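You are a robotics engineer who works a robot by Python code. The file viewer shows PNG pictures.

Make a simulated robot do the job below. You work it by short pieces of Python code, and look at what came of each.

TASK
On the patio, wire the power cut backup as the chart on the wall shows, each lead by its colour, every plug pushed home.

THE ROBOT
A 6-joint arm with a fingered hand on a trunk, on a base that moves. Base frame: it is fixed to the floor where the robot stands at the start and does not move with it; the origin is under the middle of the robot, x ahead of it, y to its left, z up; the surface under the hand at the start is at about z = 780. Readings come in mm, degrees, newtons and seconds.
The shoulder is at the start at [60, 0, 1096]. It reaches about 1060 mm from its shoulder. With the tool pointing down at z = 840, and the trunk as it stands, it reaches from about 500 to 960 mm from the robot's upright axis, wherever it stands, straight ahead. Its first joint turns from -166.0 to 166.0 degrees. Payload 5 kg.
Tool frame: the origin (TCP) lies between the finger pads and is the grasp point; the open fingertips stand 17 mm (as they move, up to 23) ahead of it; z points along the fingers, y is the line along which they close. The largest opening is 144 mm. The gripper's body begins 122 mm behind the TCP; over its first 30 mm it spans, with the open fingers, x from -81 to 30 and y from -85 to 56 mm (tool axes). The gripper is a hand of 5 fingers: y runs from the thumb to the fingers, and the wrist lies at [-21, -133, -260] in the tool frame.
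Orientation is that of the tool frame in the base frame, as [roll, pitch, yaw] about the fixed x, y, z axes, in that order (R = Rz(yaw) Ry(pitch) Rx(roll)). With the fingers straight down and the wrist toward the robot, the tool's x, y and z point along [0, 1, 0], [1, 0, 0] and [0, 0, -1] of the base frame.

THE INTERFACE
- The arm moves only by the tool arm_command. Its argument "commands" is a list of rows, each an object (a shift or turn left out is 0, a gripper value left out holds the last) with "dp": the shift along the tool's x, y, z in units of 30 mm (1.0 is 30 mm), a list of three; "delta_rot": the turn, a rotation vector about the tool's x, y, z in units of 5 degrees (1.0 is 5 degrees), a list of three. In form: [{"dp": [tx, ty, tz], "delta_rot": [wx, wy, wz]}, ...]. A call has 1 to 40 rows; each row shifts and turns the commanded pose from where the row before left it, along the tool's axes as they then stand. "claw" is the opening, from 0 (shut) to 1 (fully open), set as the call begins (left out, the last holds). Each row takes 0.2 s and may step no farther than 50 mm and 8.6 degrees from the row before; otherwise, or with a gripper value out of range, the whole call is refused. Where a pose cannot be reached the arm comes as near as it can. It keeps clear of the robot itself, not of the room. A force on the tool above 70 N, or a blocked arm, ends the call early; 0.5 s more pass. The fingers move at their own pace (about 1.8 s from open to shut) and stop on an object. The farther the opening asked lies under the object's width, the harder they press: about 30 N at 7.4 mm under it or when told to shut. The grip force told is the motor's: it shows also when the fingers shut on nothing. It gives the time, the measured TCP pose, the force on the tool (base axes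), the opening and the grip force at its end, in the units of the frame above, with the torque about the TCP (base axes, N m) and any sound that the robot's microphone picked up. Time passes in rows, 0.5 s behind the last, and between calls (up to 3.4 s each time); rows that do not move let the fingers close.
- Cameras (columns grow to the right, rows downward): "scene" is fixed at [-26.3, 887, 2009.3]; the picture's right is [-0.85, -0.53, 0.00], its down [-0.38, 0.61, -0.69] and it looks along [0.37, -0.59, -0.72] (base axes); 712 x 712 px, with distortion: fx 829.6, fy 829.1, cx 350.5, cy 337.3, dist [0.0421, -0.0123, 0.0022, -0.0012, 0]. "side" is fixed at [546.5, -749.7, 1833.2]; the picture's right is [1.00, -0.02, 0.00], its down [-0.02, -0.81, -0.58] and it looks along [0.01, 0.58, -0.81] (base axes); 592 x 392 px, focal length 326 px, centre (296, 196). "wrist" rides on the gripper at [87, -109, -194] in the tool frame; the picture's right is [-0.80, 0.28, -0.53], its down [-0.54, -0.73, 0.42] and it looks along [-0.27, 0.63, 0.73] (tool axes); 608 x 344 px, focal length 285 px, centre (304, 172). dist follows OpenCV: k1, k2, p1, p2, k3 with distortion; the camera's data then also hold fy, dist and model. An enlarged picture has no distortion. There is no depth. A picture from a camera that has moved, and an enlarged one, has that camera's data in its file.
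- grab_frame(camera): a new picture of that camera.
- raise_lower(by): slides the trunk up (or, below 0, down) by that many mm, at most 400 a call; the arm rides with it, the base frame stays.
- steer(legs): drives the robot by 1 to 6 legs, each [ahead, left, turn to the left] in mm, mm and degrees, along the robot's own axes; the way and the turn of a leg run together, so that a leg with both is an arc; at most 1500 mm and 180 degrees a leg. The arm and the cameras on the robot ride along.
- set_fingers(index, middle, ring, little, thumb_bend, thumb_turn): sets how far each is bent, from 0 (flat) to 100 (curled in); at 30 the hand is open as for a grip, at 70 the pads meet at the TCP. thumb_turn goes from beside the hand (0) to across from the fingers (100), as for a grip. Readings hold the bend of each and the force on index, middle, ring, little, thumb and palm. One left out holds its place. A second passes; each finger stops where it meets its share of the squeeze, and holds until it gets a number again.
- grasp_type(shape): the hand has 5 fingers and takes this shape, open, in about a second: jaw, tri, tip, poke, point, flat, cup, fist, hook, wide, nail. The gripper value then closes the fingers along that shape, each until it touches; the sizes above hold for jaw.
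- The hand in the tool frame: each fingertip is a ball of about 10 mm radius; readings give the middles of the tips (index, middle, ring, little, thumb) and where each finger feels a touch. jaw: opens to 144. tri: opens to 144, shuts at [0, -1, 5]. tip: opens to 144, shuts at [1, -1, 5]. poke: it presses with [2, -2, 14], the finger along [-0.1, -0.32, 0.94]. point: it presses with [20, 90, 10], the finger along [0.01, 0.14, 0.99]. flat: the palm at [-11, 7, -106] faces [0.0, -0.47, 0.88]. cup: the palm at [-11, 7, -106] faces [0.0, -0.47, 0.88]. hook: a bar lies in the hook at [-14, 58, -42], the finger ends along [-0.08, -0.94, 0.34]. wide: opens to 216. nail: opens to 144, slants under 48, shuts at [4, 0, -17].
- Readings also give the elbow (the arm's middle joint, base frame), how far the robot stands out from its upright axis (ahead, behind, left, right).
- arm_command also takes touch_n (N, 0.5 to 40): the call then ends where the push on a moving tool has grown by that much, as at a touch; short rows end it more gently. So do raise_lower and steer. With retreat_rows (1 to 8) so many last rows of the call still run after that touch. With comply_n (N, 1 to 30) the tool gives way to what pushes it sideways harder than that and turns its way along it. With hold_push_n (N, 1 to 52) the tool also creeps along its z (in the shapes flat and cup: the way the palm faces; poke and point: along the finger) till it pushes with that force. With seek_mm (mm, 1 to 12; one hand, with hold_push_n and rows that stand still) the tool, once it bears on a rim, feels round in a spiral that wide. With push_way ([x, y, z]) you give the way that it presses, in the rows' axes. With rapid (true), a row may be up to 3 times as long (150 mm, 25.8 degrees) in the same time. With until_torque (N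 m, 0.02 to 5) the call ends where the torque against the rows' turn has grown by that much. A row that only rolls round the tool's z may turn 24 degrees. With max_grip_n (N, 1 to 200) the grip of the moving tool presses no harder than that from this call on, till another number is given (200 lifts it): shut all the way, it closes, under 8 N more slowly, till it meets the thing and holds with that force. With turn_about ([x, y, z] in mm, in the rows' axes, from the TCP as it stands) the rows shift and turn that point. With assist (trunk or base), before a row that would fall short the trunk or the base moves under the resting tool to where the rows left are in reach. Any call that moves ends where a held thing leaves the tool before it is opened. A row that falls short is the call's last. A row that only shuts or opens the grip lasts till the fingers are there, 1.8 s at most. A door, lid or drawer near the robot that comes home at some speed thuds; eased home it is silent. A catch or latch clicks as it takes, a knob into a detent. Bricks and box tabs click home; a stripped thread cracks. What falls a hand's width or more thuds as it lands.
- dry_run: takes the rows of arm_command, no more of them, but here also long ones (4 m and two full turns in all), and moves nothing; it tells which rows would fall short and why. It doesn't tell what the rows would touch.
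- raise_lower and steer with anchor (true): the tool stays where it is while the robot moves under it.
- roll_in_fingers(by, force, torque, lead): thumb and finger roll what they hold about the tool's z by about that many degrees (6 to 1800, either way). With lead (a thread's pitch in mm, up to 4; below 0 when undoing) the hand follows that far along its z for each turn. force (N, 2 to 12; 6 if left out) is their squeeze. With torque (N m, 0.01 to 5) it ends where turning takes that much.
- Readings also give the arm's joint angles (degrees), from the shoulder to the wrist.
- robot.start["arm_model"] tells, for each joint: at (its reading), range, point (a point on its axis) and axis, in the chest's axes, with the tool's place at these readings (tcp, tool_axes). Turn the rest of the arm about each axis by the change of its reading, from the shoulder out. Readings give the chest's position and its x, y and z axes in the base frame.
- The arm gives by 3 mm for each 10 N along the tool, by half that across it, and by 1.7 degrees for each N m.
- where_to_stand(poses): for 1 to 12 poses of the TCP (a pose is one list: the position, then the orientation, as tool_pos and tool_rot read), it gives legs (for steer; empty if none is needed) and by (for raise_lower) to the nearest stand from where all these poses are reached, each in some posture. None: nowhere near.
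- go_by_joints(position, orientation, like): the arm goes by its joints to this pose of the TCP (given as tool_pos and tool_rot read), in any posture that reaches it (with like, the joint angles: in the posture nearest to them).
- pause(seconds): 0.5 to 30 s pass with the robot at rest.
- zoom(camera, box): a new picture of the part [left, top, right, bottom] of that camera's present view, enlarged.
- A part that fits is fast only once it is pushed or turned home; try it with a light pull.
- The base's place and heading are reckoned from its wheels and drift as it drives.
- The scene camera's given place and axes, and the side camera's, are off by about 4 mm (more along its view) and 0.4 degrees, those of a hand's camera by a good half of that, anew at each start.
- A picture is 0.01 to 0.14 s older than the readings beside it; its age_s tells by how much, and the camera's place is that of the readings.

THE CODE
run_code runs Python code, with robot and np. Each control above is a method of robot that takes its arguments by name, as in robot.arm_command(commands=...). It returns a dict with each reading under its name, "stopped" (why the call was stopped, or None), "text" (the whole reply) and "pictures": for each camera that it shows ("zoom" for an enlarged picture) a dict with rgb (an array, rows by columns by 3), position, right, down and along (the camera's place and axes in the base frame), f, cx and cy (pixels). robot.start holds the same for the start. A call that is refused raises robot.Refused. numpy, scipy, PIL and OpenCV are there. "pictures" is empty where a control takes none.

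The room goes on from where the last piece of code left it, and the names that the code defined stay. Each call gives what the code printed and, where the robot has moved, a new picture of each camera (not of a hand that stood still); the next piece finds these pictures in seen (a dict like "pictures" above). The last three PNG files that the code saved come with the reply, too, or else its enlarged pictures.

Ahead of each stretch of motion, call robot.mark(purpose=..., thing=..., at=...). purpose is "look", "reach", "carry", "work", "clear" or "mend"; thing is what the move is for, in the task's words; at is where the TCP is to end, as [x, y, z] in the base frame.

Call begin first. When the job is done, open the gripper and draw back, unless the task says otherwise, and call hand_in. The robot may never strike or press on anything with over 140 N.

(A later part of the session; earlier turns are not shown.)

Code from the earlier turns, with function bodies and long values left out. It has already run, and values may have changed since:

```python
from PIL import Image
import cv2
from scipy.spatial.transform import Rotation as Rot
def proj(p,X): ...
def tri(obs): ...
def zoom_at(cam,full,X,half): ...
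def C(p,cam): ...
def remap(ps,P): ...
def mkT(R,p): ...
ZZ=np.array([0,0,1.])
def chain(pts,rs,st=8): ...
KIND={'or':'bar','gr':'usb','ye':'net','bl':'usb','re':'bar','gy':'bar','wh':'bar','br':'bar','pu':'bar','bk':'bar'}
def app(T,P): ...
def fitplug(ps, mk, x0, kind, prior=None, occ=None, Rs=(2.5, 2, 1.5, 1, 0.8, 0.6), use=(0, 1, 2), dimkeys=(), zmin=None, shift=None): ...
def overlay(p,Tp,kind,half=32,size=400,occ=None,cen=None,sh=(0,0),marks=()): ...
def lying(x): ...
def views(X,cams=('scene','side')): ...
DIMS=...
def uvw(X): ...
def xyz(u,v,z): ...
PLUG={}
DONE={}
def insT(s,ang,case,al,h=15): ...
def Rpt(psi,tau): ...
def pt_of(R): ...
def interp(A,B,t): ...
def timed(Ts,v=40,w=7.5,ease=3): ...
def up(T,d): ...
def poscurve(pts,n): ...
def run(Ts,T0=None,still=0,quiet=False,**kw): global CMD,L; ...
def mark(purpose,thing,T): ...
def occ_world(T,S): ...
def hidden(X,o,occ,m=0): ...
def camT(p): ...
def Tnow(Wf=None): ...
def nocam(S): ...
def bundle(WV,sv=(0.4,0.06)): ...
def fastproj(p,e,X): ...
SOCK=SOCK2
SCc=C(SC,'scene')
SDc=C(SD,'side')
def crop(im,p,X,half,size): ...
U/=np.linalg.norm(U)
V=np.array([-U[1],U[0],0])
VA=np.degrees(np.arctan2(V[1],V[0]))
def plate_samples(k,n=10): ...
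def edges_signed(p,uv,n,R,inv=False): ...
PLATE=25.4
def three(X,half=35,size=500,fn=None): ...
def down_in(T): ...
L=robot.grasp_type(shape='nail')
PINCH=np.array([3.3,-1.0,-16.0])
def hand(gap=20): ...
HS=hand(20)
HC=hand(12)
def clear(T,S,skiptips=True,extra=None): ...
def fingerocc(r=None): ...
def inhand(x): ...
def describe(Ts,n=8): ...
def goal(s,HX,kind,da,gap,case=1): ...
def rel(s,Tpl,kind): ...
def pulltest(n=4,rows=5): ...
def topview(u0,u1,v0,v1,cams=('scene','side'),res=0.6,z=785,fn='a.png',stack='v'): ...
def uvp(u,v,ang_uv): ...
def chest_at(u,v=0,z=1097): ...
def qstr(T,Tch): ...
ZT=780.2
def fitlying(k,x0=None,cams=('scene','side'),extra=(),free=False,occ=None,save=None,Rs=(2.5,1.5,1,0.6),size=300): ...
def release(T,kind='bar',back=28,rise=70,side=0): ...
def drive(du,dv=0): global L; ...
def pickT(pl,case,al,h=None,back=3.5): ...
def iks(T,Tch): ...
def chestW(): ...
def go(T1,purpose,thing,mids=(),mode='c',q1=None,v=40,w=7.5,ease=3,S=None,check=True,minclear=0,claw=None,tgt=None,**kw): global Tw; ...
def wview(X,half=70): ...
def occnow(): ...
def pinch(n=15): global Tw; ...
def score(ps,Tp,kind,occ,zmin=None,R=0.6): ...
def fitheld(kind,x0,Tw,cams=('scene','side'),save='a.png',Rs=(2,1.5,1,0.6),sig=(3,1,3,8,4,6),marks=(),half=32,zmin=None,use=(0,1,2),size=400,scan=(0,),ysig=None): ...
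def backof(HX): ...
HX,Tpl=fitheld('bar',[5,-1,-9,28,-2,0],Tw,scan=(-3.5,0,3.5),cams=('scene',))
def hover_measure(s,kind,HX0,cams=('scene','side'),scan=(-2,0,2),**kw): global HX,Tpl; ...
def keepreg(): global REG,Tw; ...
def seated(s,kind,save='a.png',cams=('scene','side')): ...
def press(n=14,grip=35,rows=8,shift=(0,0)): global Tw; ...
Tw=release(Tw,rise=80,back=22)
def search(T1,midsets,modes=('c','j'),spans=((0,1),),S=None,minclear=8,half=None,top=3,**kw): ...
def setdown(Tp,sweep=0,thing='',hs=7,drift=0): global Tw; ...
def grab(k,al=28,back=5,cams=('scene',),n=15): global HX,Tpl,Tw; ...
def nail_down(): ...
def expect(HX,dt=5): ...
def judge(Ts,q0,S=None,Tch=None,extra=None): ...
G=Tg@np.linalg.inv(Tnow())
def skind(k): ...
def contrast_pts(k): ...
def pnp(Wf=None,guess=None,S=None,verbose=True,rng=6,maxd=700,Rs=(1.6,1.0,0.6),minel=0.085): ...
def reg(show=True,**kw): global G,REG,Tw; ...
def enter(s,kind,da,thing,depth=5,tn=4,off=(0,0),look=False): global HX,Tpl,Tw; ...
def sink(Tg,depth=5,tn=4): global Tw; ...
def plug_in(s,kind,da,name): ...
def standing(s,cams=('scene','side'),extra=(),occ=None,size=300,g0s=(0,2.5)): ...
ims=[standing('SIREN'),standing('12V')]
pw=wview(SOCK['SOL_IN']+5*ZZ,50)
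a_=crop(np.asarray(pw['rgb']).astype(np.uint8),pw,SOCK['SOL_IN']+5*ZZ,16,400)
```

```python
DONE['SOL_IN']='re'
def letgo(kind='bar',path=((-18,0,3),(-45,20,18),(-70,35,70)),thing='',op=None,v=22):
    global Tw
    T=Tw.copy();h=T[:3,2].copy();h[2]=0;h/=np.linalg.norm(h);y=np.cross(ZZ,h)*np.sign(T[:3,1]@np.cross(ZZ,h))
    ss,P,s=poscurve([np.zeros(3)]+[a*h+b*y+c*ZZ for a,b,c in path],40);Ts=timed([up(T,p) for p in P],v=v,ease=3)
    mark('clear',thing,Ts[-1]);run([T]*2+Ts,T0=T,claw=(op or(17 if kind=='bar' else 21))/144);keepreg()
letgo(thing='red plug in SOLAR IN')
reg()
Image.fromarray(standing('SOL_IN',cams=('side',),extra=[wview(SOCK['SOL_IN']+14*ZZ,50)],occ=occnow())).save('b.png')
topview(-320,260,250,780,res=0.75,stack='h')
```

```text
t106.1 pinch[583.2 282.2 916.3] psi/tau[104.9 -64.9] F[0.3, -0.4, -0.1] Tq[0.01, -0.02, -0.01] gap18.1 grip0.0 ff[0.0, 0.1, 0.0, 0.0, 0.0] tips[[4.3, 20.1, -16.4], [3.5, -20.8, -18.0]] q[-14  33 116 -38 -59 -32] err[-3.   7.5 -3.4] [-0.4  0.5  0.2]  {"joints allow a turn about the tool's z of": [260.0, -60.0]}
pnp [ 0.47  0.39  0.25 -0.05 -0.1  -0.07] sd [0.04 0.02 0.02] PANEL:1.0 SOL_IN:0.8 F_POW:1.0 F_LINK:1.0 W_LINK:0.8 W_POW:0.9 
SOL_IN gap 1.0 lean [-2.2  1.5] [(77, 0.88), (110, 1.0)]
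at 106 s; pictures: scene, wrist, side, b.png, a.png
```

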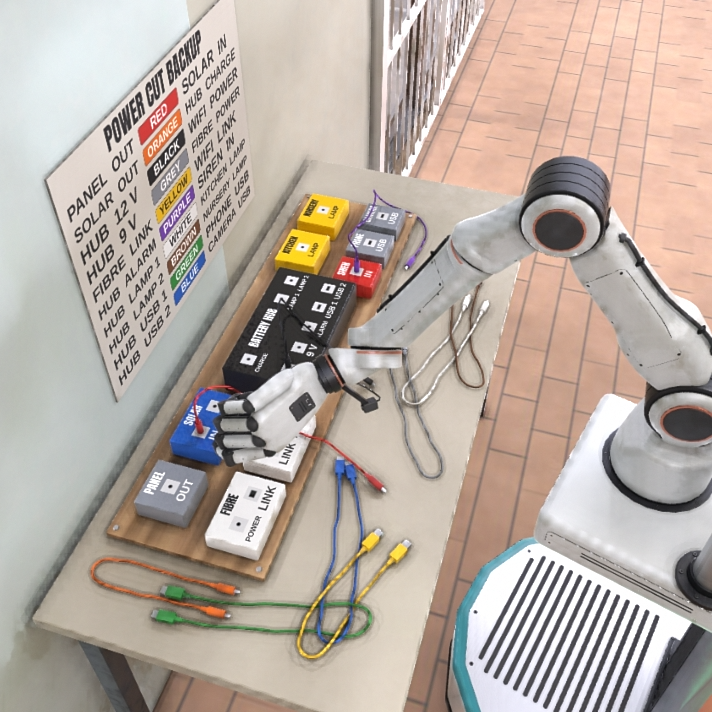

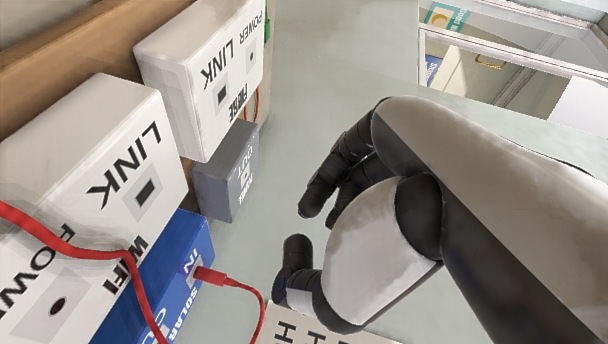

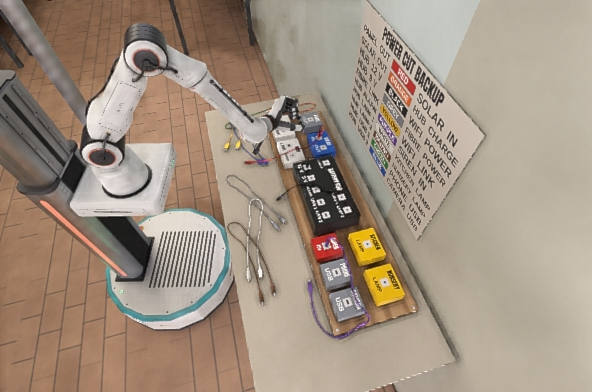

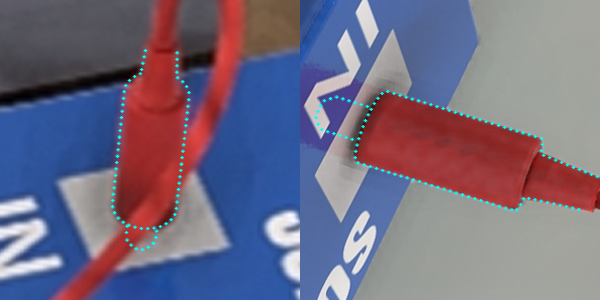

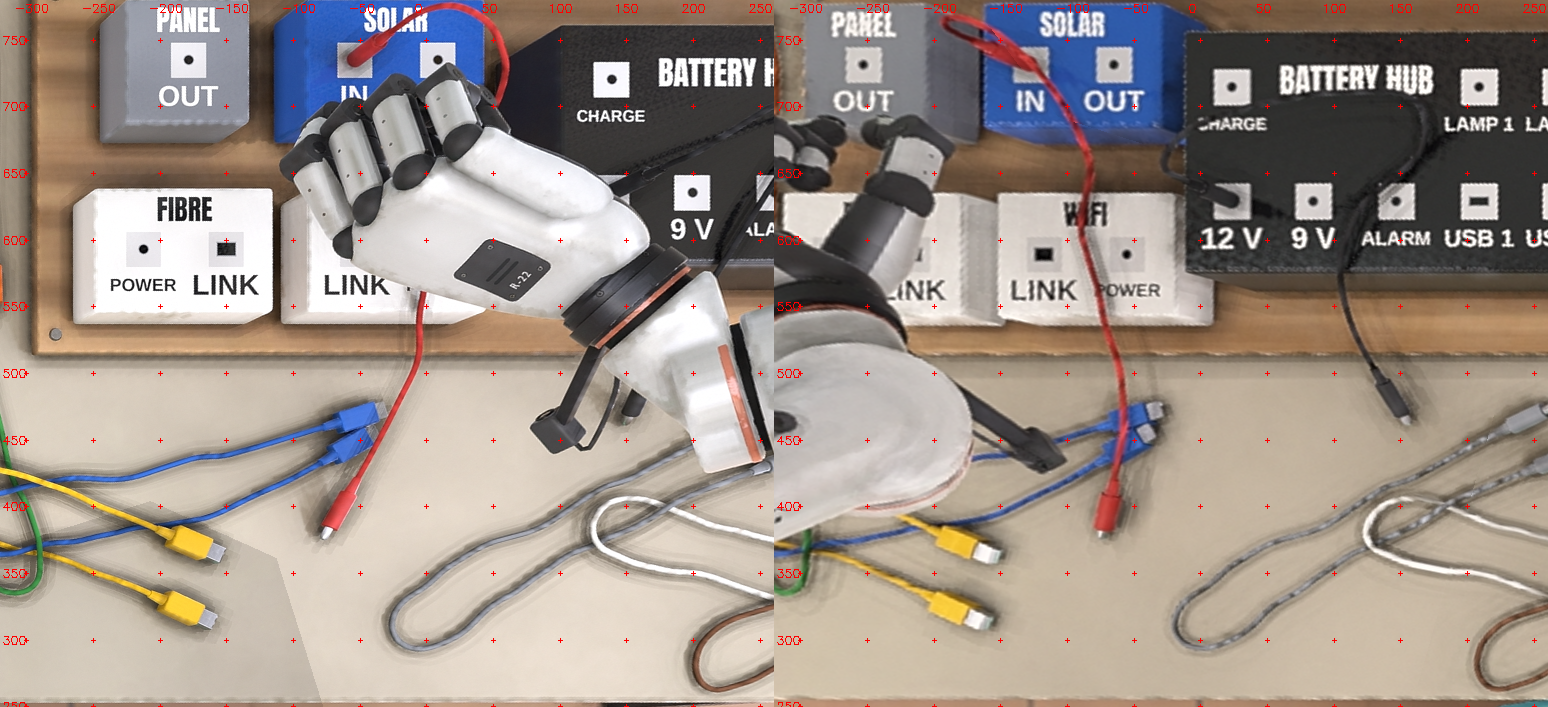

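```python
def fitfree(k,x0,cams=('scene','side'),extra=(),occ=None,Rs=(4,2.5,1.5,1,0.6),size=300,sz=8,sp=25):
    kind=KIND[k[:2]];x0=np.array(list(x0)+[0,0][:6-len(x0)],float);ps=views(x0[:3],cams)+list(extra)
    xx,Tp,q,sh=fitplug(ps,lying,x0,kind,prior=lambda v:[(v[2]-x0[2])/sz,(v[4]-x0[4])/sp,(v[5]-x0[5])/(0.1 if kind=='bar' else 25)],occ=occ,Rs=Rs)
    print(k,xx,'uv',uvw(xx[:3]),'ang %.0f'%((xx[3]-VA+90+180)%360-180),q)
    return xx,np.hstack([overlay(p,Tp,kind,size=size,occ=occ) for p in ps])
def from2(a,b,z=785):
    # a point seen at (u,v) a in the scene top view and b in the side top view
    return tri([(SCc,proj(SCc,xyz(*a,z))),(SDc,proj(SDc,xyz(*b,z)))])[0]
def init2(tipa,tipb,reara,rearb,kind='bar'):
    t=from2(tipa,tipb);r=from2(reara,rearb);d=t-r;n=np.linalg.norm(d);d/=n;c=(t-d*(DIMS[kind]['nL']+14)+r+d*26)/2
    print('tip',uvw(t),'rear',uvw(r),'len',n);return [*c,np.degrees(np.arctan2(d[1],d[0])),np.degrees(np.arcsin(d[2]))]
x0=init2((-76,376),(-73,377),(-53,420),(-63,422))
xx,im=fitfree('re1',x0);Image.fromarray(im).save('a.png');RE1=xx
```

```text
tip [-74.72 376.69 783.01] rear [-57.15 420.17 791.3 ] len 47.62737369000076
re1 [367.01 165.34 787.25 171.35 -12.55  -0.01] uv [-67.73 396.8  787.25] ang -113 [(139, 0.96), (133, 1.0)]
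at 106 s; pictures: a.png
```

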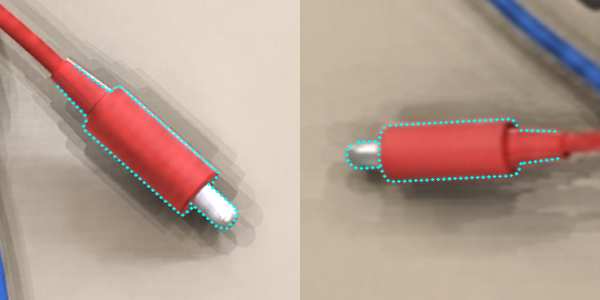

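```python
def pickF(xx,al=28,back=5,lift=4.5):
    Tp_=lying(list(xx[:5])+[0]);a=Tp_[:3,2];n=Tp_[:3,1];tau=al+xx[4];R=Rpt(xx[3]-90,tau)
    p=Tp_[:3,3]-a*back+n*lift;t=np.radians(tau);zmin=ZT+5.6*abs(np.sin(t))+9.5*np.cos(t)
    if p[2]<zmin+3: p=p+n*(zmin-p[2])/n[2]
    return mkT(R,p-R@PINCH)
Tp=pickF(RE1);print(app(Tp,PINCH),pt_of(Tp[:3,:3]),clear(Tp,HS))
k=search(up(Tp,22),[[xyz(-110,520,915)],[xyz(-100,480,900)]],lift=(0,0,0),pre=(0,0,30))
if k and go(up(Tp,22),'reach','red lead, second plug',claw=15,tgt=Tp,**k):
    Tc=Tw.copy();reg();print(Tw[:3,3]-Tc[:3,3])
    xx,im=fitfree('re1',RE1,cams=('scene',),extra=[wview(RE1[:3])],occ=occnow(),Rs=(2.5,1.5,1,0.6))
    Image.fromarray(np.hstack([im,standing('SOL_IN')])).save('a.png')
```

```text
[371.28 164.69 790.85] (np.float64(81.3522180804299), np.float64(15.447231944233945)) (11.3, 'TABLE', (1, -53, -33))
448 mids 0 j  {'ok': True, 'q': [-5, 33, 115, -110, -61, 83], 'marg': 24, 'jump': 3, 'clear': (33.3, 'TABLE', (1, -53, -33)), 'arm': 173, 'selfc': 59, 'rot': 87, 'jt': 250, 'mid': (62.6, 'WIFI')}
451 mids 1 j  {'ok': True, 'q': [-5, 33, 115, -110, -61, 83], 'marg': 23, 'jump': 3, 'clear': (33.3, 'TABLE', (1, -53, -33)), 'arm': 173, 'selfc': 59, 'rot': 87, 'jt': 253, 'mid': (62.4, 'WIFI')}
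517 mids 0 c (0, 1) {'ok': True, 'q': [-5, 33, 115, -110, -61, 83], 'marg': 23, 'jump': 5, 'clear': (33.3, 'TABLE', (1, -53, -33)), 'arm': 173, 'selfc': 59, 'rot': 83, 'jt': 311, 'mid': (62.2, 'WIFI')}
-118,637,912 ψ104 τ-64 e1 | -118,594,914 ψ104 τ-56 e6 | -115,554,914 ψ103 τ-45 e12 | -107,510,914 ψ98 τ-28 e16 | -93,465,900 ψ91 τ-11 e14 | -74,418,870 ψ84 τ6 e7 | -66,400,843 ψ81 τ15 e0 | -66,400,812 ψ81 τ15 e0
15 {'ok': True, 'q': [-5, 33, 115, -110, -61, 83], 'marg': 24, 'jump': 2, 'clear': (33.3, 'TABLE', (1, -53, -33)), 'arm': 173, 'selfc': 58, 'rot': 87, 'jt': 250, 'mid': (63.3, 'WIFI')}
t109.5 pinch[367.4 170.9 815.4] psi/tau[81.5 15.5] F[-0.1, -0.1, 0.5] Tq[0.0, -0.04, 0.04] gap15.1 grip0.2 ff[0.0, 0.0, 0.1, 0.0, 0.0] tips[[3.8, 18.3, -15.6], [2.7, -19.3, -17.9]] q[  -5   33  115 -109  -61   83] err[-3.9  6.3  2.6] [0.2 0.  0.2]  {"joints allow a turn about the tool's z of": [60.0, -170.0]}
pnp: no plates in view
[ 0.24 -0.07 -0.85]
re1 [367.37 164.27 785.3  171.05 -11.87  -0.01] uv [-66.6  396.87 785.3 ] ang -114 [(112, 0.96), (82, 0.9)]
SOL_IN gap 0.2 lean [-2.4  1.4] [(61, 1.0), (75, 0.89)]
at 109 s; pictures: scene, wrist, side, a.png
```

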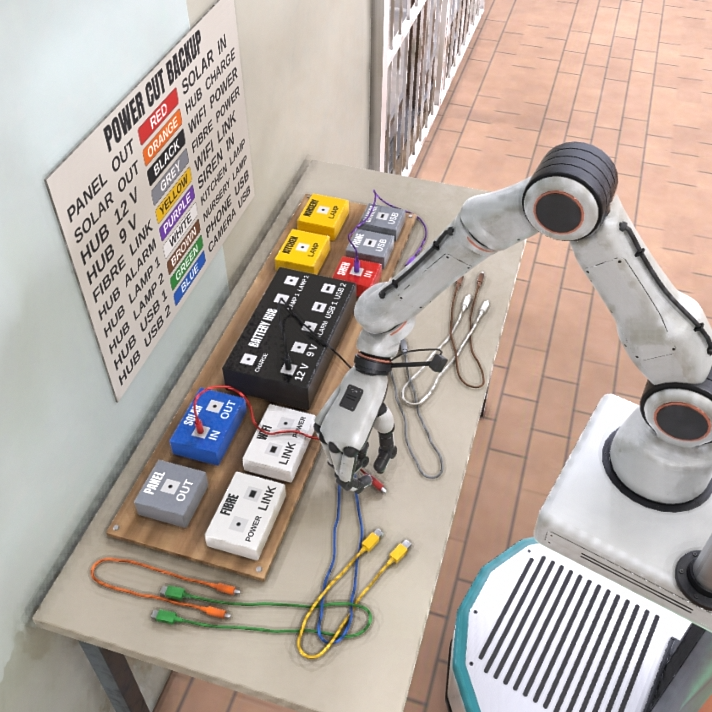

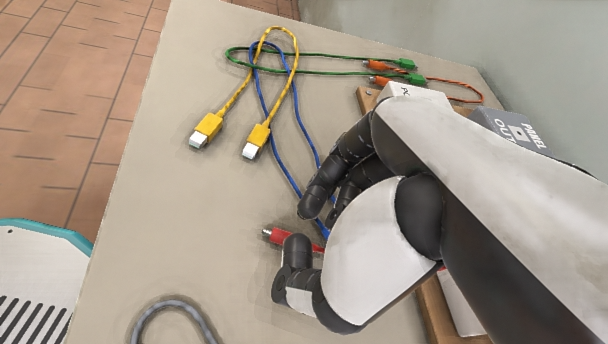

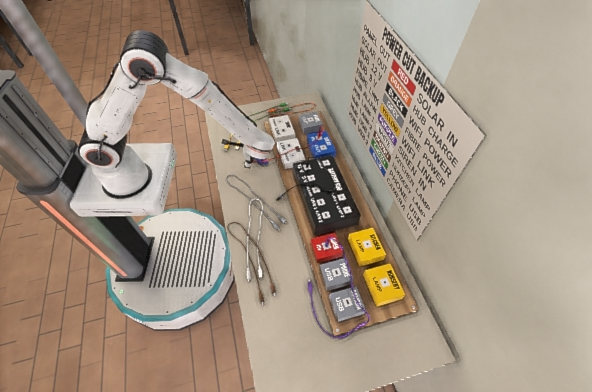

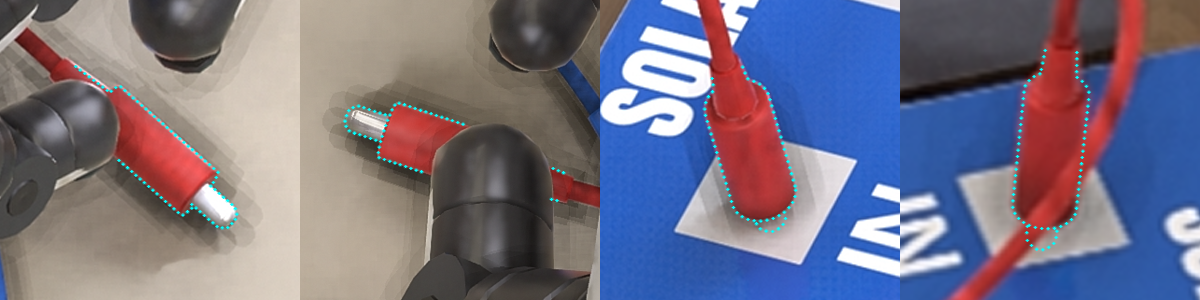

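```python
G=up(G,np.array([-0.2,0.6,2.2]));keepreg()
dz=setdown(Tp,sweep=0,thing='red lead, second plug')
if dz<1.8 and not nail_down()[1]:
    x0=[4.5,0,-12,28,0,0]
    HX,Tpl=fitheld('bar',x0,Tw,scan=(-3,0,3),cams=('scene',),save=None,sig=(3,3,3,6,8,3))
    if abs(backof(HX)-5)<2.2:
        pinch();HX,Tpl=fitheld('bar',[4.5,-0.6,-11.5,28,-2,0],Tw,scan=(-3,0,3),cams=('scene',))
else: three(app(Tw,PINCH),half=45)
```

```text
set: F [-0.6, 0.6, 0.5] None 
down: dz -3.2 [0.5, 0.1, 3.1] [[-2.2, 11.2, -6.8], None, None, None, [-2.3, -9.0, -7.0]] (True, False)
held [  7.61  -1.24 -13.14  28.59  -0.87   0.  ] back 5.2 [(127, 0.83), (134, 0.96)] [[0.0, 0.0], [0.0, 0.1]]
t113.2 pinch[368.7 170.9 790.2] psi/tau[82.1 15.6] F[-0.6, 1.3, 3.4] Tq[-0.04, -0.03, 0.06] gap7.5 grip10.7 ff[8.1, 0.1, 0.1, 0.1, 9.8] tips[[5.5, 12.7, -16.2], [3.2, -15.3, -17.7]] q[  -5   37  114 -108  -59   80] err[-4.5  6.4  2.5] [0.  0.3 0.5]  {'mean force': [0.14, 0.22, 2.52], 'touch': [[3.7, 6.4, -14.7], None, None, None, [1.7, -6.1, -14.1]], "joints allow a turn about the tool's z of": [60.0, -170.0]}
held [  7.87  -0.51 -14.    29.53  -2.34  -0.  ] back 4.9 [(104, 0.85), (96, 0.72)] [[0.0, 0.0], [0.2, 0.2]]
at 113 s; pictures: scene, wrist, side, a.png
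```

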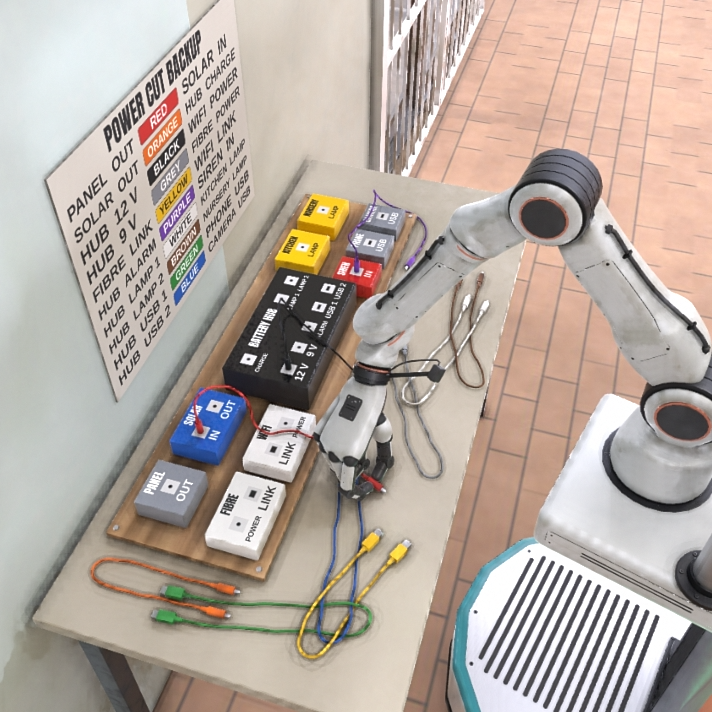

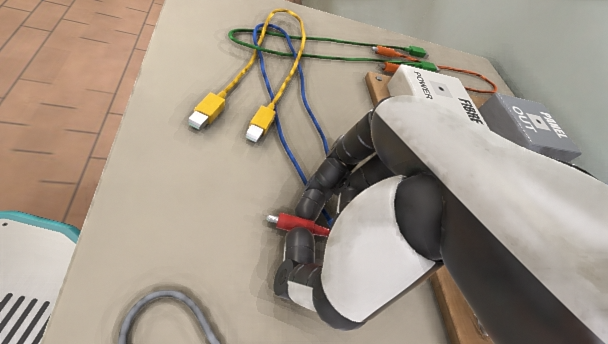

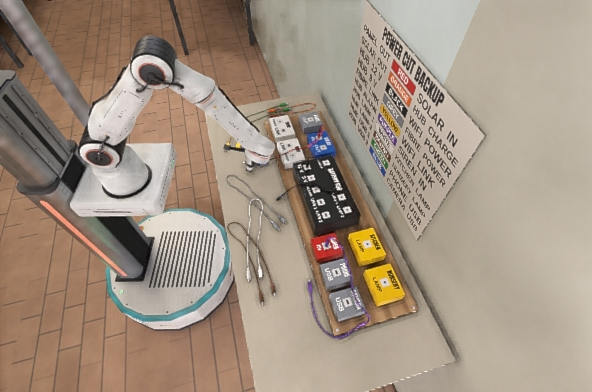

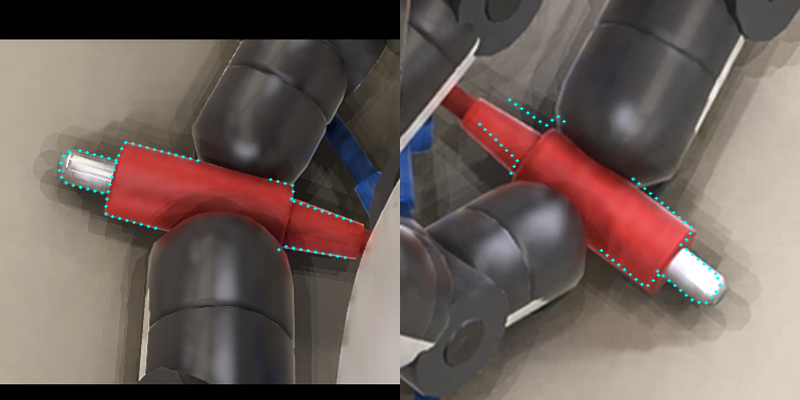

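```python
print(app(Tw,PINCH));G=up(G,790.7-app(Tw,PINCH)[2]);keepreg()
HXp=HX.copy();HXp[3]-=3;Tg=goal('PANEL',HXp,'bar',-10,17)
print(clear(goal('PANEL',HXp,'bar',-10,-9),HC))
k=search(Tg,[[xyz(-110,450,890),xyz(-190,610,920)],[xyz(-130,490,910)]],spans=((0,1),(0.2,1)),S=HC,minclear=-3,lift=(0,0,20),pre=(0,0,15),top=2)
if k and go(Tg,'carry','red lead to PANEL OUT',S=HC,minclear=-3,v=30,w=6,ease=4,**k):
    G=up(G,-2);hover_measure('PANEL','bar',HXp,sig=(4,1,4,10,4,6))
```

```text
[373.47 164.82 787.18]
(10.3, 'PANEL', (8, 45, -31))
532 mids 0 j  {'ok': True, 'q': [-27, 45, 101, -16, -46, -43], 'marg': 22, 'jump': 3, 'clear': (-1.0, 'TABLE', (3, 14, -15)), 'arm': 142, 'selfc': 65, 'rot': 85, 'jt': 338, 'mid': (48.7, 'TABLE')}
537 mids 1 j  {'ok': True, 'q': [-27, 45, 101, -16, -46, -43], 'marg': 21, 'jump': 3, 'clear': (-1.0, 'TABLE', (3, 14, -15)), 'arm': 142, 'selfc': 65, 'rot': 85, 'jt': 343, 'mid': (53.5, 'WIFI')}
-65,402,790 ψ81 τ15 e0 | -69,407,830 ψ81 τ11 e2 | -99,437,879 ψ84 τ-1 e10 | -134,486,903 ψ90 τ-19 e15 | -168,552,915 ψ95 τ-36 e15 | -192,623,919 ψ97 τ-51 e10 | -201,694,904 ψ95 τ-60 e5 | -203,715,875 ψ94 τ-63 e2
20 {'ok': True, 'q': [-27, 45, 101, -16, -46, -43], 'marg': 22, 'jump': 2, 'clear': (-1.0, 'TABLE', (3, 14, -15)), 'arm': 133, 'selfc': 65, 'rot': 85, 'jt': 339, 'mid': (48.4, 'TABLE')}
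t117.7 pinch[634.8 385.1 872. ] psi/tau[ 95.  -63.1] F[0.9, -0.1, -0.5] Tq[0.0, -0.03, 0.05] gap6.5 grip6.6 ff[6.0, 0.0, 0.0, 0.1, 6.2] tips[[3.8, 13.1, -15.7], [3.2, -15.3, -17.7]] q[-27  45 101 -16 -46 -43] err[-6.2  8.2 -3.2] [-0.1  0.4  0.4]  {'touch': [[3.9, 5.9, -15.1], None, None, None, [1.8, -6.5, -16.3]], "joints allow a turn about the tool's z of": [260.0, -30.0]}
pnp [ 0.32  0.83 -3.71  0.13  0.16 -0.06] sd [0.06 0.06 0.03] PANEL:1.0 F_POW:0.8 F_LINK:1.0 
held [  6.9    0.21 -11.7   27.26  -3.26  -0.  ] back 5.1 [(104, 0.96), (46, 0.93)] [[-0.0, -0.0], [-0.0, 0.0], [0.1, -0.0]]
tip-socket (u,v,z) [-0.07  1.34 10.75] lean(u,v) deg [1.  0.3] yaw -9.9
at 118 s; pictures: scene, wrist, side, a.png
```

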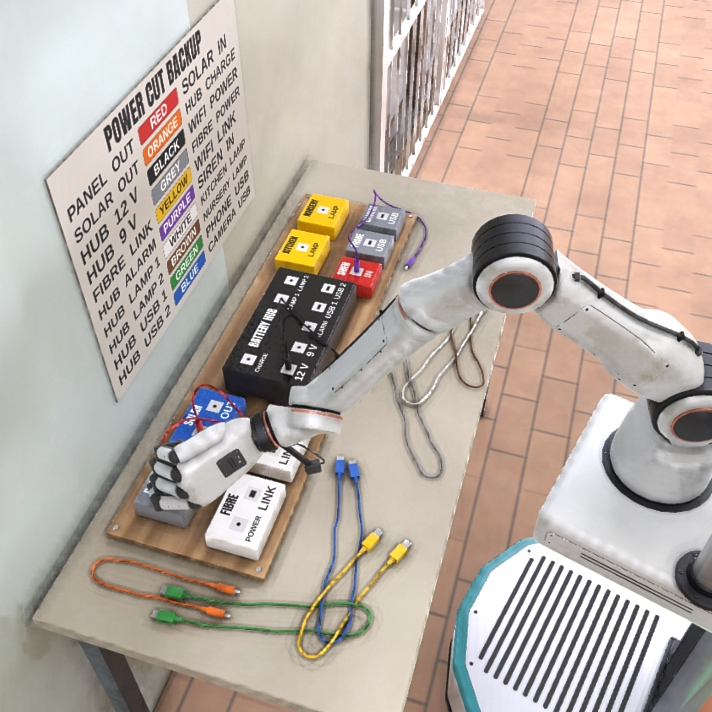

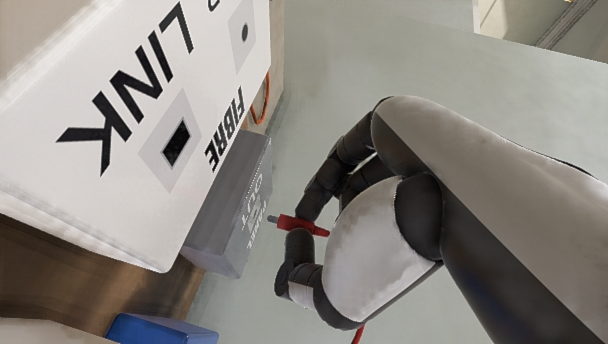

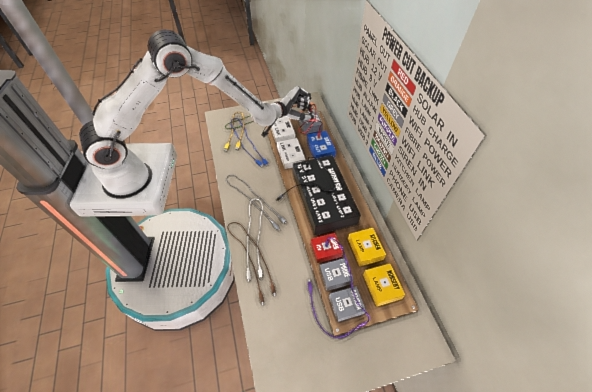

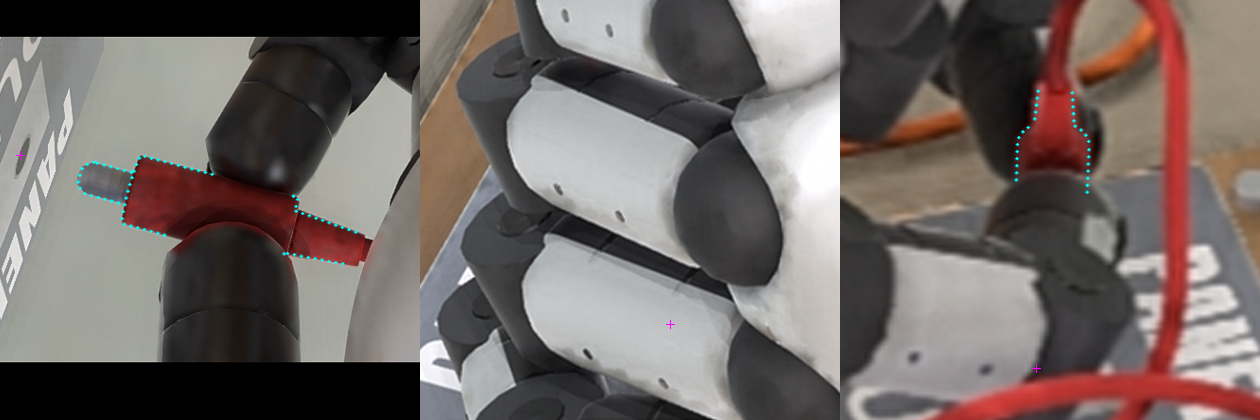

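```python
def sockview(s,half=16,size=450,cam='wrist'):
    p=wview(SOCK[s],50) if cam=='wrist' else views(SOCK[s],(cam,))[0];X=SOCK[s];c=proj(p,X);sc=p['f']/np.linalg.norm(p['position']-X);k=size/(2*half*sc)
    M=np.array([[k,0,size/2-k*c[0]],[0,k,size/2-k*c[1]]]);im=cv2.warpAffine(np.asarray(p['rgb']).astype(np.uint8),M,(size,size),flags=cv2.INTER_CUBIC)
    PP,NN=plate_samples(None,6);t=np.linspace(0,2*np.pi,12,endpoint=False)
    for P in np.vstack([X+PP*PLATE,X+3.2*(np.cos(t)[:,None]*U+np.sin(t)[:,None]*V),[X]]):
        q=M@np.r_[proj(p,P),1];cv2.circle(im,(int(round(q[0]*8)),int(round(q[1]*8))),10,(255,0,255),-1,cv2.LINE_AA,3)
    return im
Image.fromarray(np.hstack([sockview('PANEL'),sockview('F_POW'),sockview('KITCHEN',cam='scene',half=20)])).save('a.png')
```

```text
at 118 s; pictures: a.png
```

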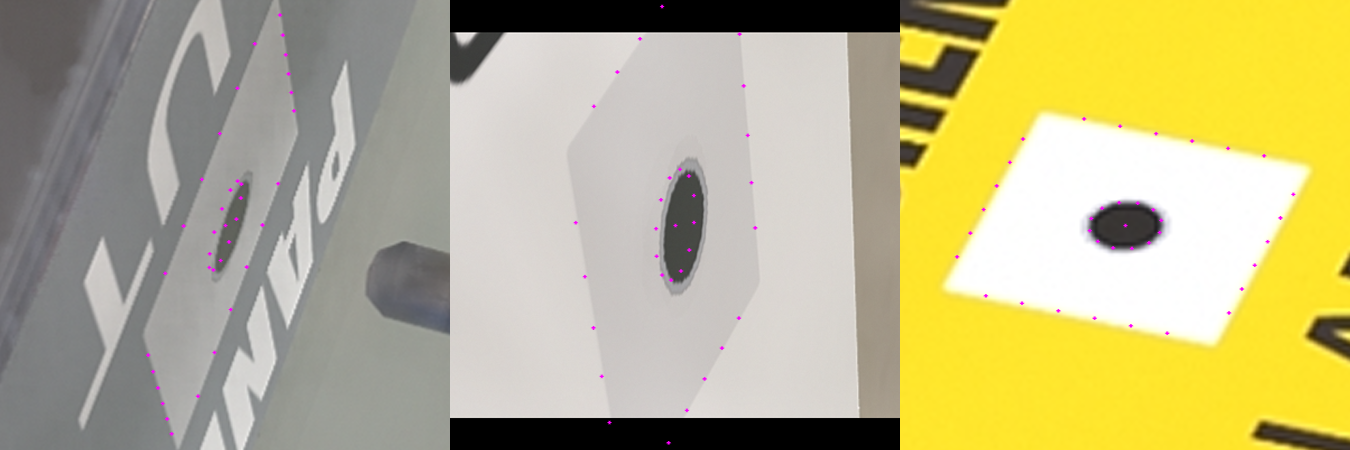

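```python
_ps0=plate_samples
def plate_samples(k,n=10):
    P,N=_ps0(k,n);return P-[0,0,0.5/PLATE],N
ZT=779.7;G=up(G,-0.5);keepreg()
def plug_in(s,kind,da,name,pull=2.5,n=14,rows=9):
    d=enter(s,kind,da,'%s plug into %s'%name)
    h=''
    if d[2]<-1.5:
        h=press(shift=-0.6*d[:2],n=n,rows=rows)
        if h: mark('work','light pull on the %s plug'%name[0],Tw);pulltest(pull,4)
    seated(s,kind);return h
plug_in('PANEL','bar',-10,('red','PANEL OUT'))
```

```text
seated clearance (11.0, 'PANEL', (1, -50, -33))
at 3.5: [-1.4  -0.55  1.11] [0.1, -0.2, 0.2]
entered: tool vs rim pose [-0.27  0.47 -3.7 ] F(u,v,z) [-0.63 -0.45  2.6 ]  
press: sank 5.1 F [-0.6, 1.3, 13.9] mean [-0.19, 2.48, 9.41] grip 30.0 [[4.9, 7.1, -15.8], None, None, None, [2.1, -4.2, -18.6]] heard: snap 
pull: F [0.4, 0.9, -7.2] mean [1.18, 1.6, -1.33] rose 1.1  
seated: gap 1.6 [ 0.14 -0.11  1.6   2.09  1.02] [(74, 0.89), (40, 0.97)] [[0.6, 0.1], [0.0, -0.0], [0.0, 0.0]]
at 124 s; pictures: scene, wrist, side, a.png
```

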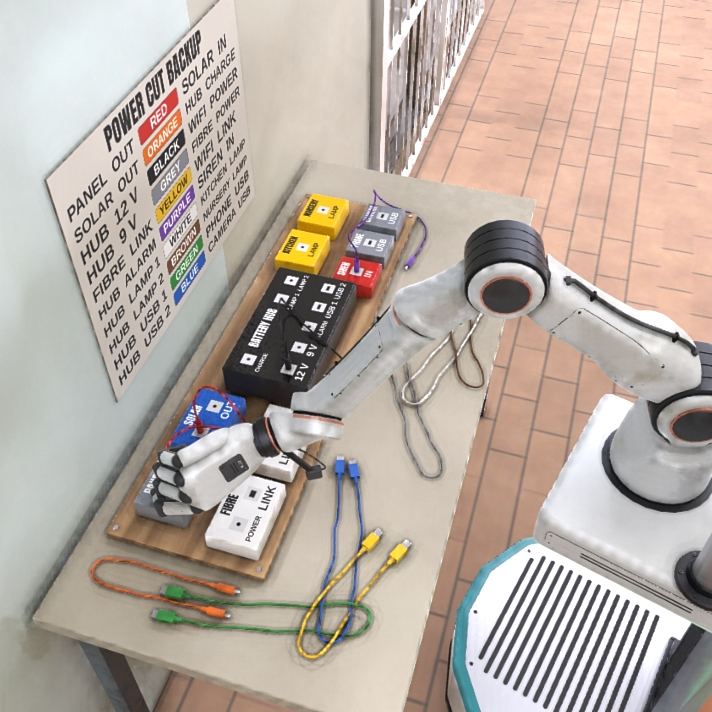

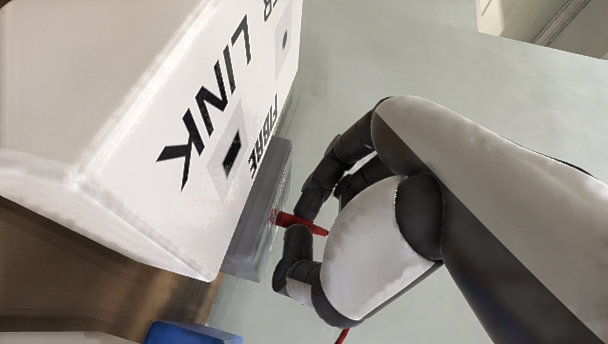

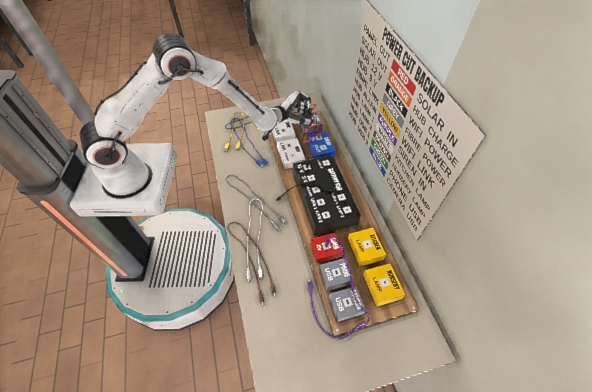

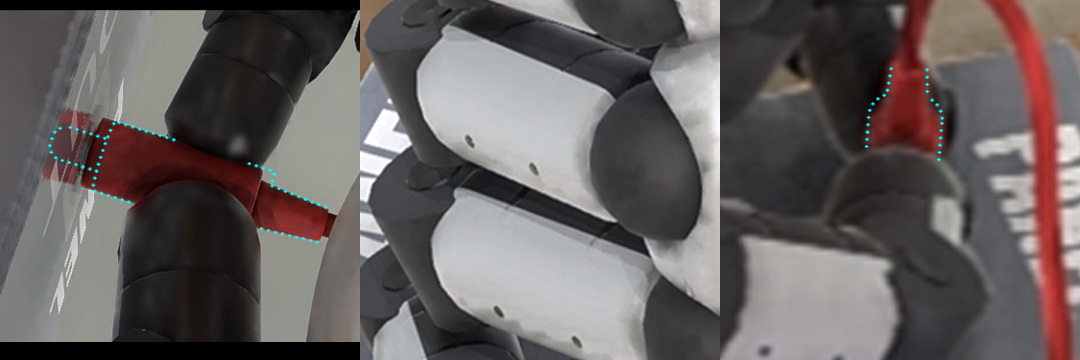

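```python
DONE['PANEL']='re'
letgo(thing='red plug in PANEL OUT',path=((-18,0,3),(-45,5,25),(-70,5,75)))
reg()
def scan(s,extra,al=23,das=range(-75,76,15),h=17):
    S=hand(12 if skind(s)=='bar' else 16)
    print('%8s'%s,' '.join('%d:%.0f(%s)'%(da,*[(c[0],c[1].split()[-1][:6]) for c in[clear(insT(s,VA+da,1,al,h=h),S,extra=extra)]][0]) for da in das))
front=['12V','9V','F_POW','F_LINK','W_LINK','W_POW','SIREN','PANEL','SOL_IN']
scan('SOL_OUT',front+['CHARGE']);scan('SOL_OUT',front);scan('CHARGE',front);scan('CHARGE',front+['SOL_OUT'])
scan('W_POW',['12V','W_LINK','F_LINK','SOL_IN']);scan('W_LINK',['12V','F_LINK'],das=(0,));scan('F_LINK',['W_LINK'],das=(0,));scan('F_POW',['F_LINK','W_LINK'])
scan('9V',['12V']);scan('ALARM',['12V','9V','LAMP1']);scan('LAMP1',['12V','9V','SIREN']);scan('LAMP2',['12V','9V','SIREN','LAMP1']);scan('USB1',['ALARM'],das=(0,));scan('USB2',['USB1','SIREN'],das=(0,))
scan('KITCHEN',['SIREN','LAMP1','LAMP2']);scan('NURSERY',['SIREN','KITCHEN'])
topview(-470,260,250,800,res=0.9,cams=('scene',))
```

```text
t127.7 pinch[564.3 379.  931.2] psi/tau[ 94.8 -63.1] F[0.2, 1.0, -0.3] Tq[0.02, 0.02, -0.02] gap17.8 grip0.1 ff[0.1, 0.0, 0.0, 0.0, 0.0] tips[[4.3, 19.1, -15.9], [2.7, -19.6, -18.0]] q[-30  31 115 -12 -46 -45] err[-6.6  5.6  5.8] [0.  0.  0.4]  {"joints allow a turn about the tool's z of": [260.0, -30.0]}
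pnp [ 1.49 -0.3   0.61 -0.03 -0.06  0.03] sd [0.07 0.05 0.05] PANEL:0.8 F_POW:1.0 F_LINK:1.0 
 SOL_OUT -75:-9(FIBRE) -60:2(FIBRE) -45:-4(SOL_IN) -30:-14(SOL_IN) -15:-10(SOL_IN) 0:0(W_POW) 15:-10(HUB) 30:-39(HUB) 45:-39(HUB) 60:-39(HUB) 75:-20(CHARGE)
 SOL_OUT -75:-9(FIBRE) -60:2(FIBRE) -45:-4(SOL_IN) -30:-14(SOL_IN) -15:-10(SOL_IN) 0:0(W_POW) 15:-10(HUB) 30:-39(HUB) 45:-39(HUB) 60:-39(HUB) 75:1(WALL)
  CHARGE -75:6(12V) -60:-4(12V) -45:-16(12V) -30:-11(12V) -15:2(12V) 0:-9(9V) 15:-6(9V) 30:-14(HUB) 45:-14(12V) 60:-14(HUB) 75:-5(9V)
  CHARGE -75:6(12V) -60:-4(12V) -45:-16(12V) -30:-11(12V) -15:2(12V) 0:-9(9V) 15:-6(9V) 30:-14(HUB) 45:-14(12V) 60:-14(HUB) 75:-5(9V)
   W_POW -75:6(WIFI) -60:4(W_LINK) -45:-7(W_LINK) -30:-16(W_LINK) -15:-11(W_LINK) 0:-1(W_LINK) 15:-6(HUB) 30:-8(HUB) 45:-8(HUB) 60:-40(HUB) 75:-44(HUB)
  W_LINK 0:9(WIFI)
  F_LINK 0:6(FIBRE)
   F_POW -75:6(FIBRE) -60:6(FIBRE) -45:7(FIBRE) -30:9(FIBRE) -15:3(F_LINK) 0:-9(F_LINK) 15:-14(F_LINK) 30:-16(F_LINK) 45:-9(F_LINK) 60:-14(WIFI) 75:-8(WIFI)
      9V -75:6(HUB) -60:6(12V) -45:-4(12V) -30:-14(12V) -15:-10(12V) 0:-1(12V) 15:6(HUB) 30:6(HUB) 45:3(HUB) 60:6(HUB) 75:0(HUB)
   ALARM -75:-10(12V) -60:-3(12V) -45:-4(9V) -30:-14(9V) -15:-10(9V) 0:-0(9V) 15:6(HUB) 30:6(HUB) 45:6(HUB) 60:6(HUB) 75:6(HUB)
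   LAMP1 -75:1(9V) -60:-0(9V) -45:6(HUB) -30:6(HUB) -15:6(HUB) 0:6(HUB) 15:6(HUB) 30:6(HUB) 45:6(HUB) 60:6(HUB) 75:6(HUB)
   LAMP2 -75:6(HUB) -60:6(LAMP1) -45:-4(LAMP1) -30:-14(LAMP1) -15:-10(LAMP1) 0:-1(LAMP1) 15:6(HUB) 30:6(HUB) 45:6(HUB) 60:6(HUB) 75:6(HUB)
    USB1 0:-2(ALARM)
    USB2 0:-4(USB1)
 KITCHEN -75:-18(HUB) -60:6(LAMP2) -45:6(KITCHE) -30:4(SIREN) -15:3(SIREN) 0:6(KITCHE) 15:-9(CAMERA) 30:-9(CAMERA) 45:6(KITCHE) 60:7(KITCHE) 75:1(WALL)
 NURSERY -75:-9(SIREN) -60:2(PHONE) -45:6(NURSER) -30:6(NURSER) -15:6(NURSER) 0:6(NURSER) 15:6(NURSER) 30:6(NURSER) 45:6(NURSER) 60:7(NURSER) 75:1(WALL)
at 128 s; pictures: scene, wrist, side, a.png
```

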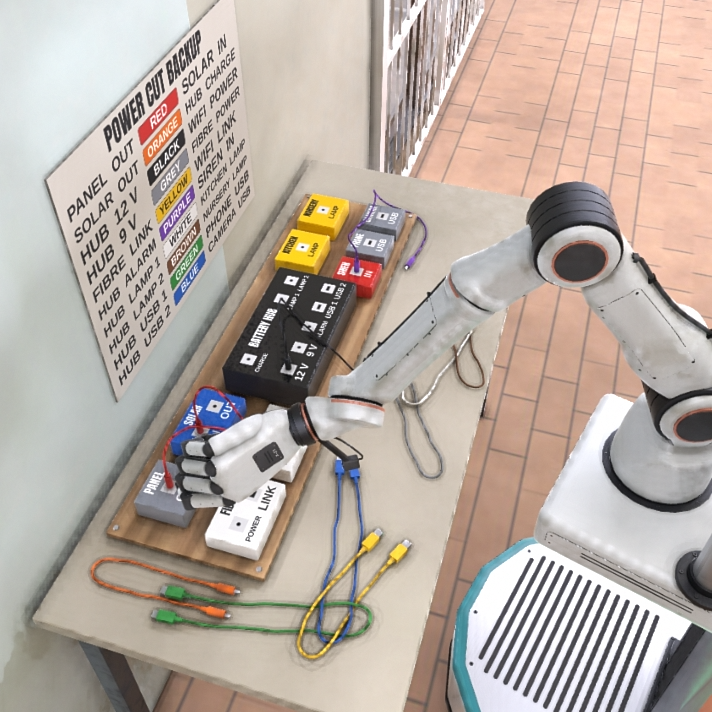

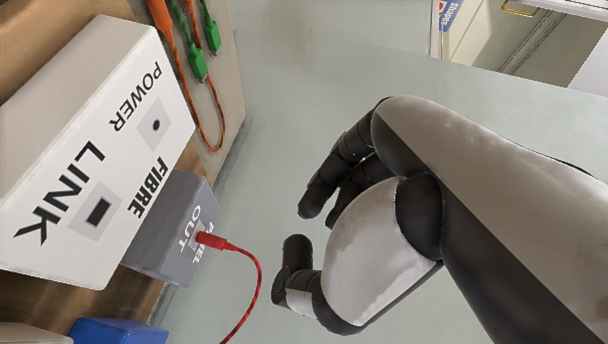

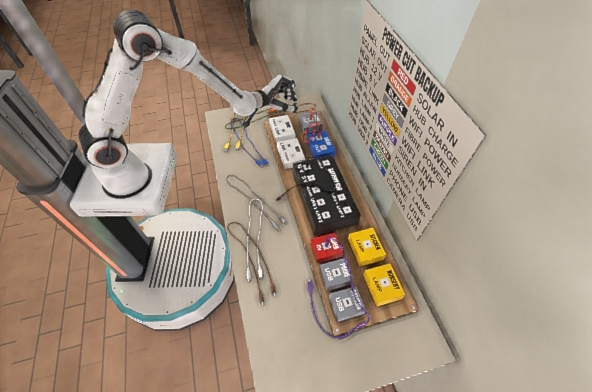

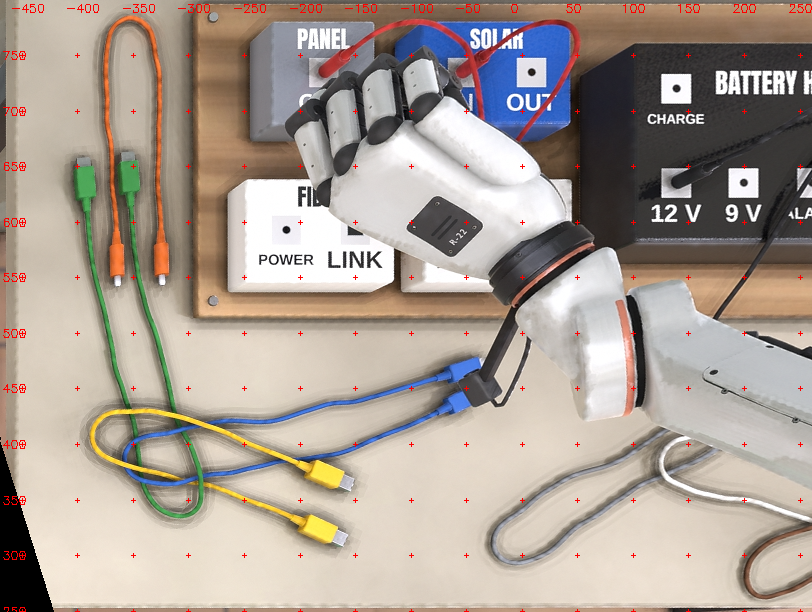

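```python
def cloud(g):
    yi=g/2+10.5;yt=-(g/2+11.7);P=[];th=np.linspace(0,2*np.pi,40,endpoint=False)
    def caps(a,b,ra,rb):
        u=np.random.RandomState(0).randn(500,3);u/=np.linalg.norm(u,axis=1)[:,None]
        for s in chain([a,b],[ra,rb],2.5): P.append(np.array(s[:3])+u*s[3])
    def disc(x0,x1,y,z,r):
        for x in np.linspace(x0,x1,16): P.append(np.c_[np.full(40,x),y+r*np.cos(th),z+r*np.sin(th)])
    def quad(x0,x1,a,b):
        for x in np.linspace(x0,x1,14): P.append(np.array([[x,*(np.array(a)*(1-t)+np.array(b)*t)] for t in np.linspace(0,1,14)]))
    caps((4,yi,-15.7),(7,yi+23,-22),9,9.5);disc(-4,17,yi+23,-21.5,10);caps((7,yi+23,-22),(11,yi+44,-52),9.5,10);disc(-1,22,yi+44,-52,11);quad(-2,10,(yi-8,-6.3),(yi+4,-8))
    caps((3,yt,-18.3),(2,yt-31,-26.5),10.5,11);disc(-10,15,yt-31,-26.5,12);caps((2,yt-31,-26.5),(-2,yt-36,-72),11,13);quad(-3,10,(yt+9,-6.3),(yt-3,-7.5))
    for x,a,b in((-14,(6,-42.5),(46,-43)),(-38,(-2,-49),(34,-49)),(-59,(-3,-57),(24,-57))):
        caps((x,*a),(x,*b),9.5,9.5);disc(x-10,x+10,*a,10);disc(x-10,x+10,*b,11)
    return np.vstack(P)
def topimg(c,half,res,cam='scene',z=785):
    n=int(2*half/res);uu,vv=np.meshgrid(c[0]+(np.arange(n)-n/2)*res,c[1]-(np.arange(n)-n/2)*res);P=uu[...,None]*U+vv[...,None]*V+z*ZZ
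    ps=[C(zoom_at(cam,SCc if cam=='scene' else SDc,xyz(c[0],c[1],z),int(max(59,half*0.85)) if cam=='scene' else int(max(49,half*0.65))),cam)]
    return remap(ps,P)
def footprint(Ts,c,g=15.5,half=95,res=0.4,cam='scene',fn='a.png'):
    base=topimg(c,half,res,cam);out=[];n=base.shape[0]
    for T in Ts:
        im=base.copy();Q=uvw(app(T,cloud(g)));h=Q[:,2]-ZT
        for lim,col in((13,(255,255,0)),(8.5,(255,120,0)),(4.5,(255,0,255))):
            m=np.zeros((n,n),np.uint8)
            for q in Q[h<lim]: cv2.circle(m,(int((q[0]-c[0])/res+n/2),int((c[1]-q[1])/res+n/2)),2,1,-1)
            cs,_=cv2.findContours(cv2.morphologyEx(m,cv2.MORPH_CLOSE,np.ones((7,7))),cv2.RETR_EXTERNAL,cv2.CHAIN_APPROX_NONE);cv2.drawContours(im,cs,-1,col,1)
        out.append(im)
    Image.fromarray(np.hstack(out)).save(fn)
for k in('ye1','ye2'):
    xx,im=fitlying(k,cams=('scene','side'),free=True);PLUG[k]=xx[:4]
def yawed(pl,d): q=np.array(pl,float);q[3]+=d;return q
footprint([pickT(yawed(PLUG['ye1'],d),1,27,back=5) for d in(0,-12,-20)],(-195,375),g=22)
```

```text
ye1 [316.55 266.85 784.33 -98.48   0.18   2.35] uv [-178.66  373.49  784.33] ang -23 [(173, 0.87), (140, 0.89)]
ye2 [ 267.41  260.09  784.17 -100.08    0.41    2.16] uv [-184.48  324.23  784.17] ang -25 [(175, 0.91), (144, 0.94)]
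at 128 s; pictures: a.png
```

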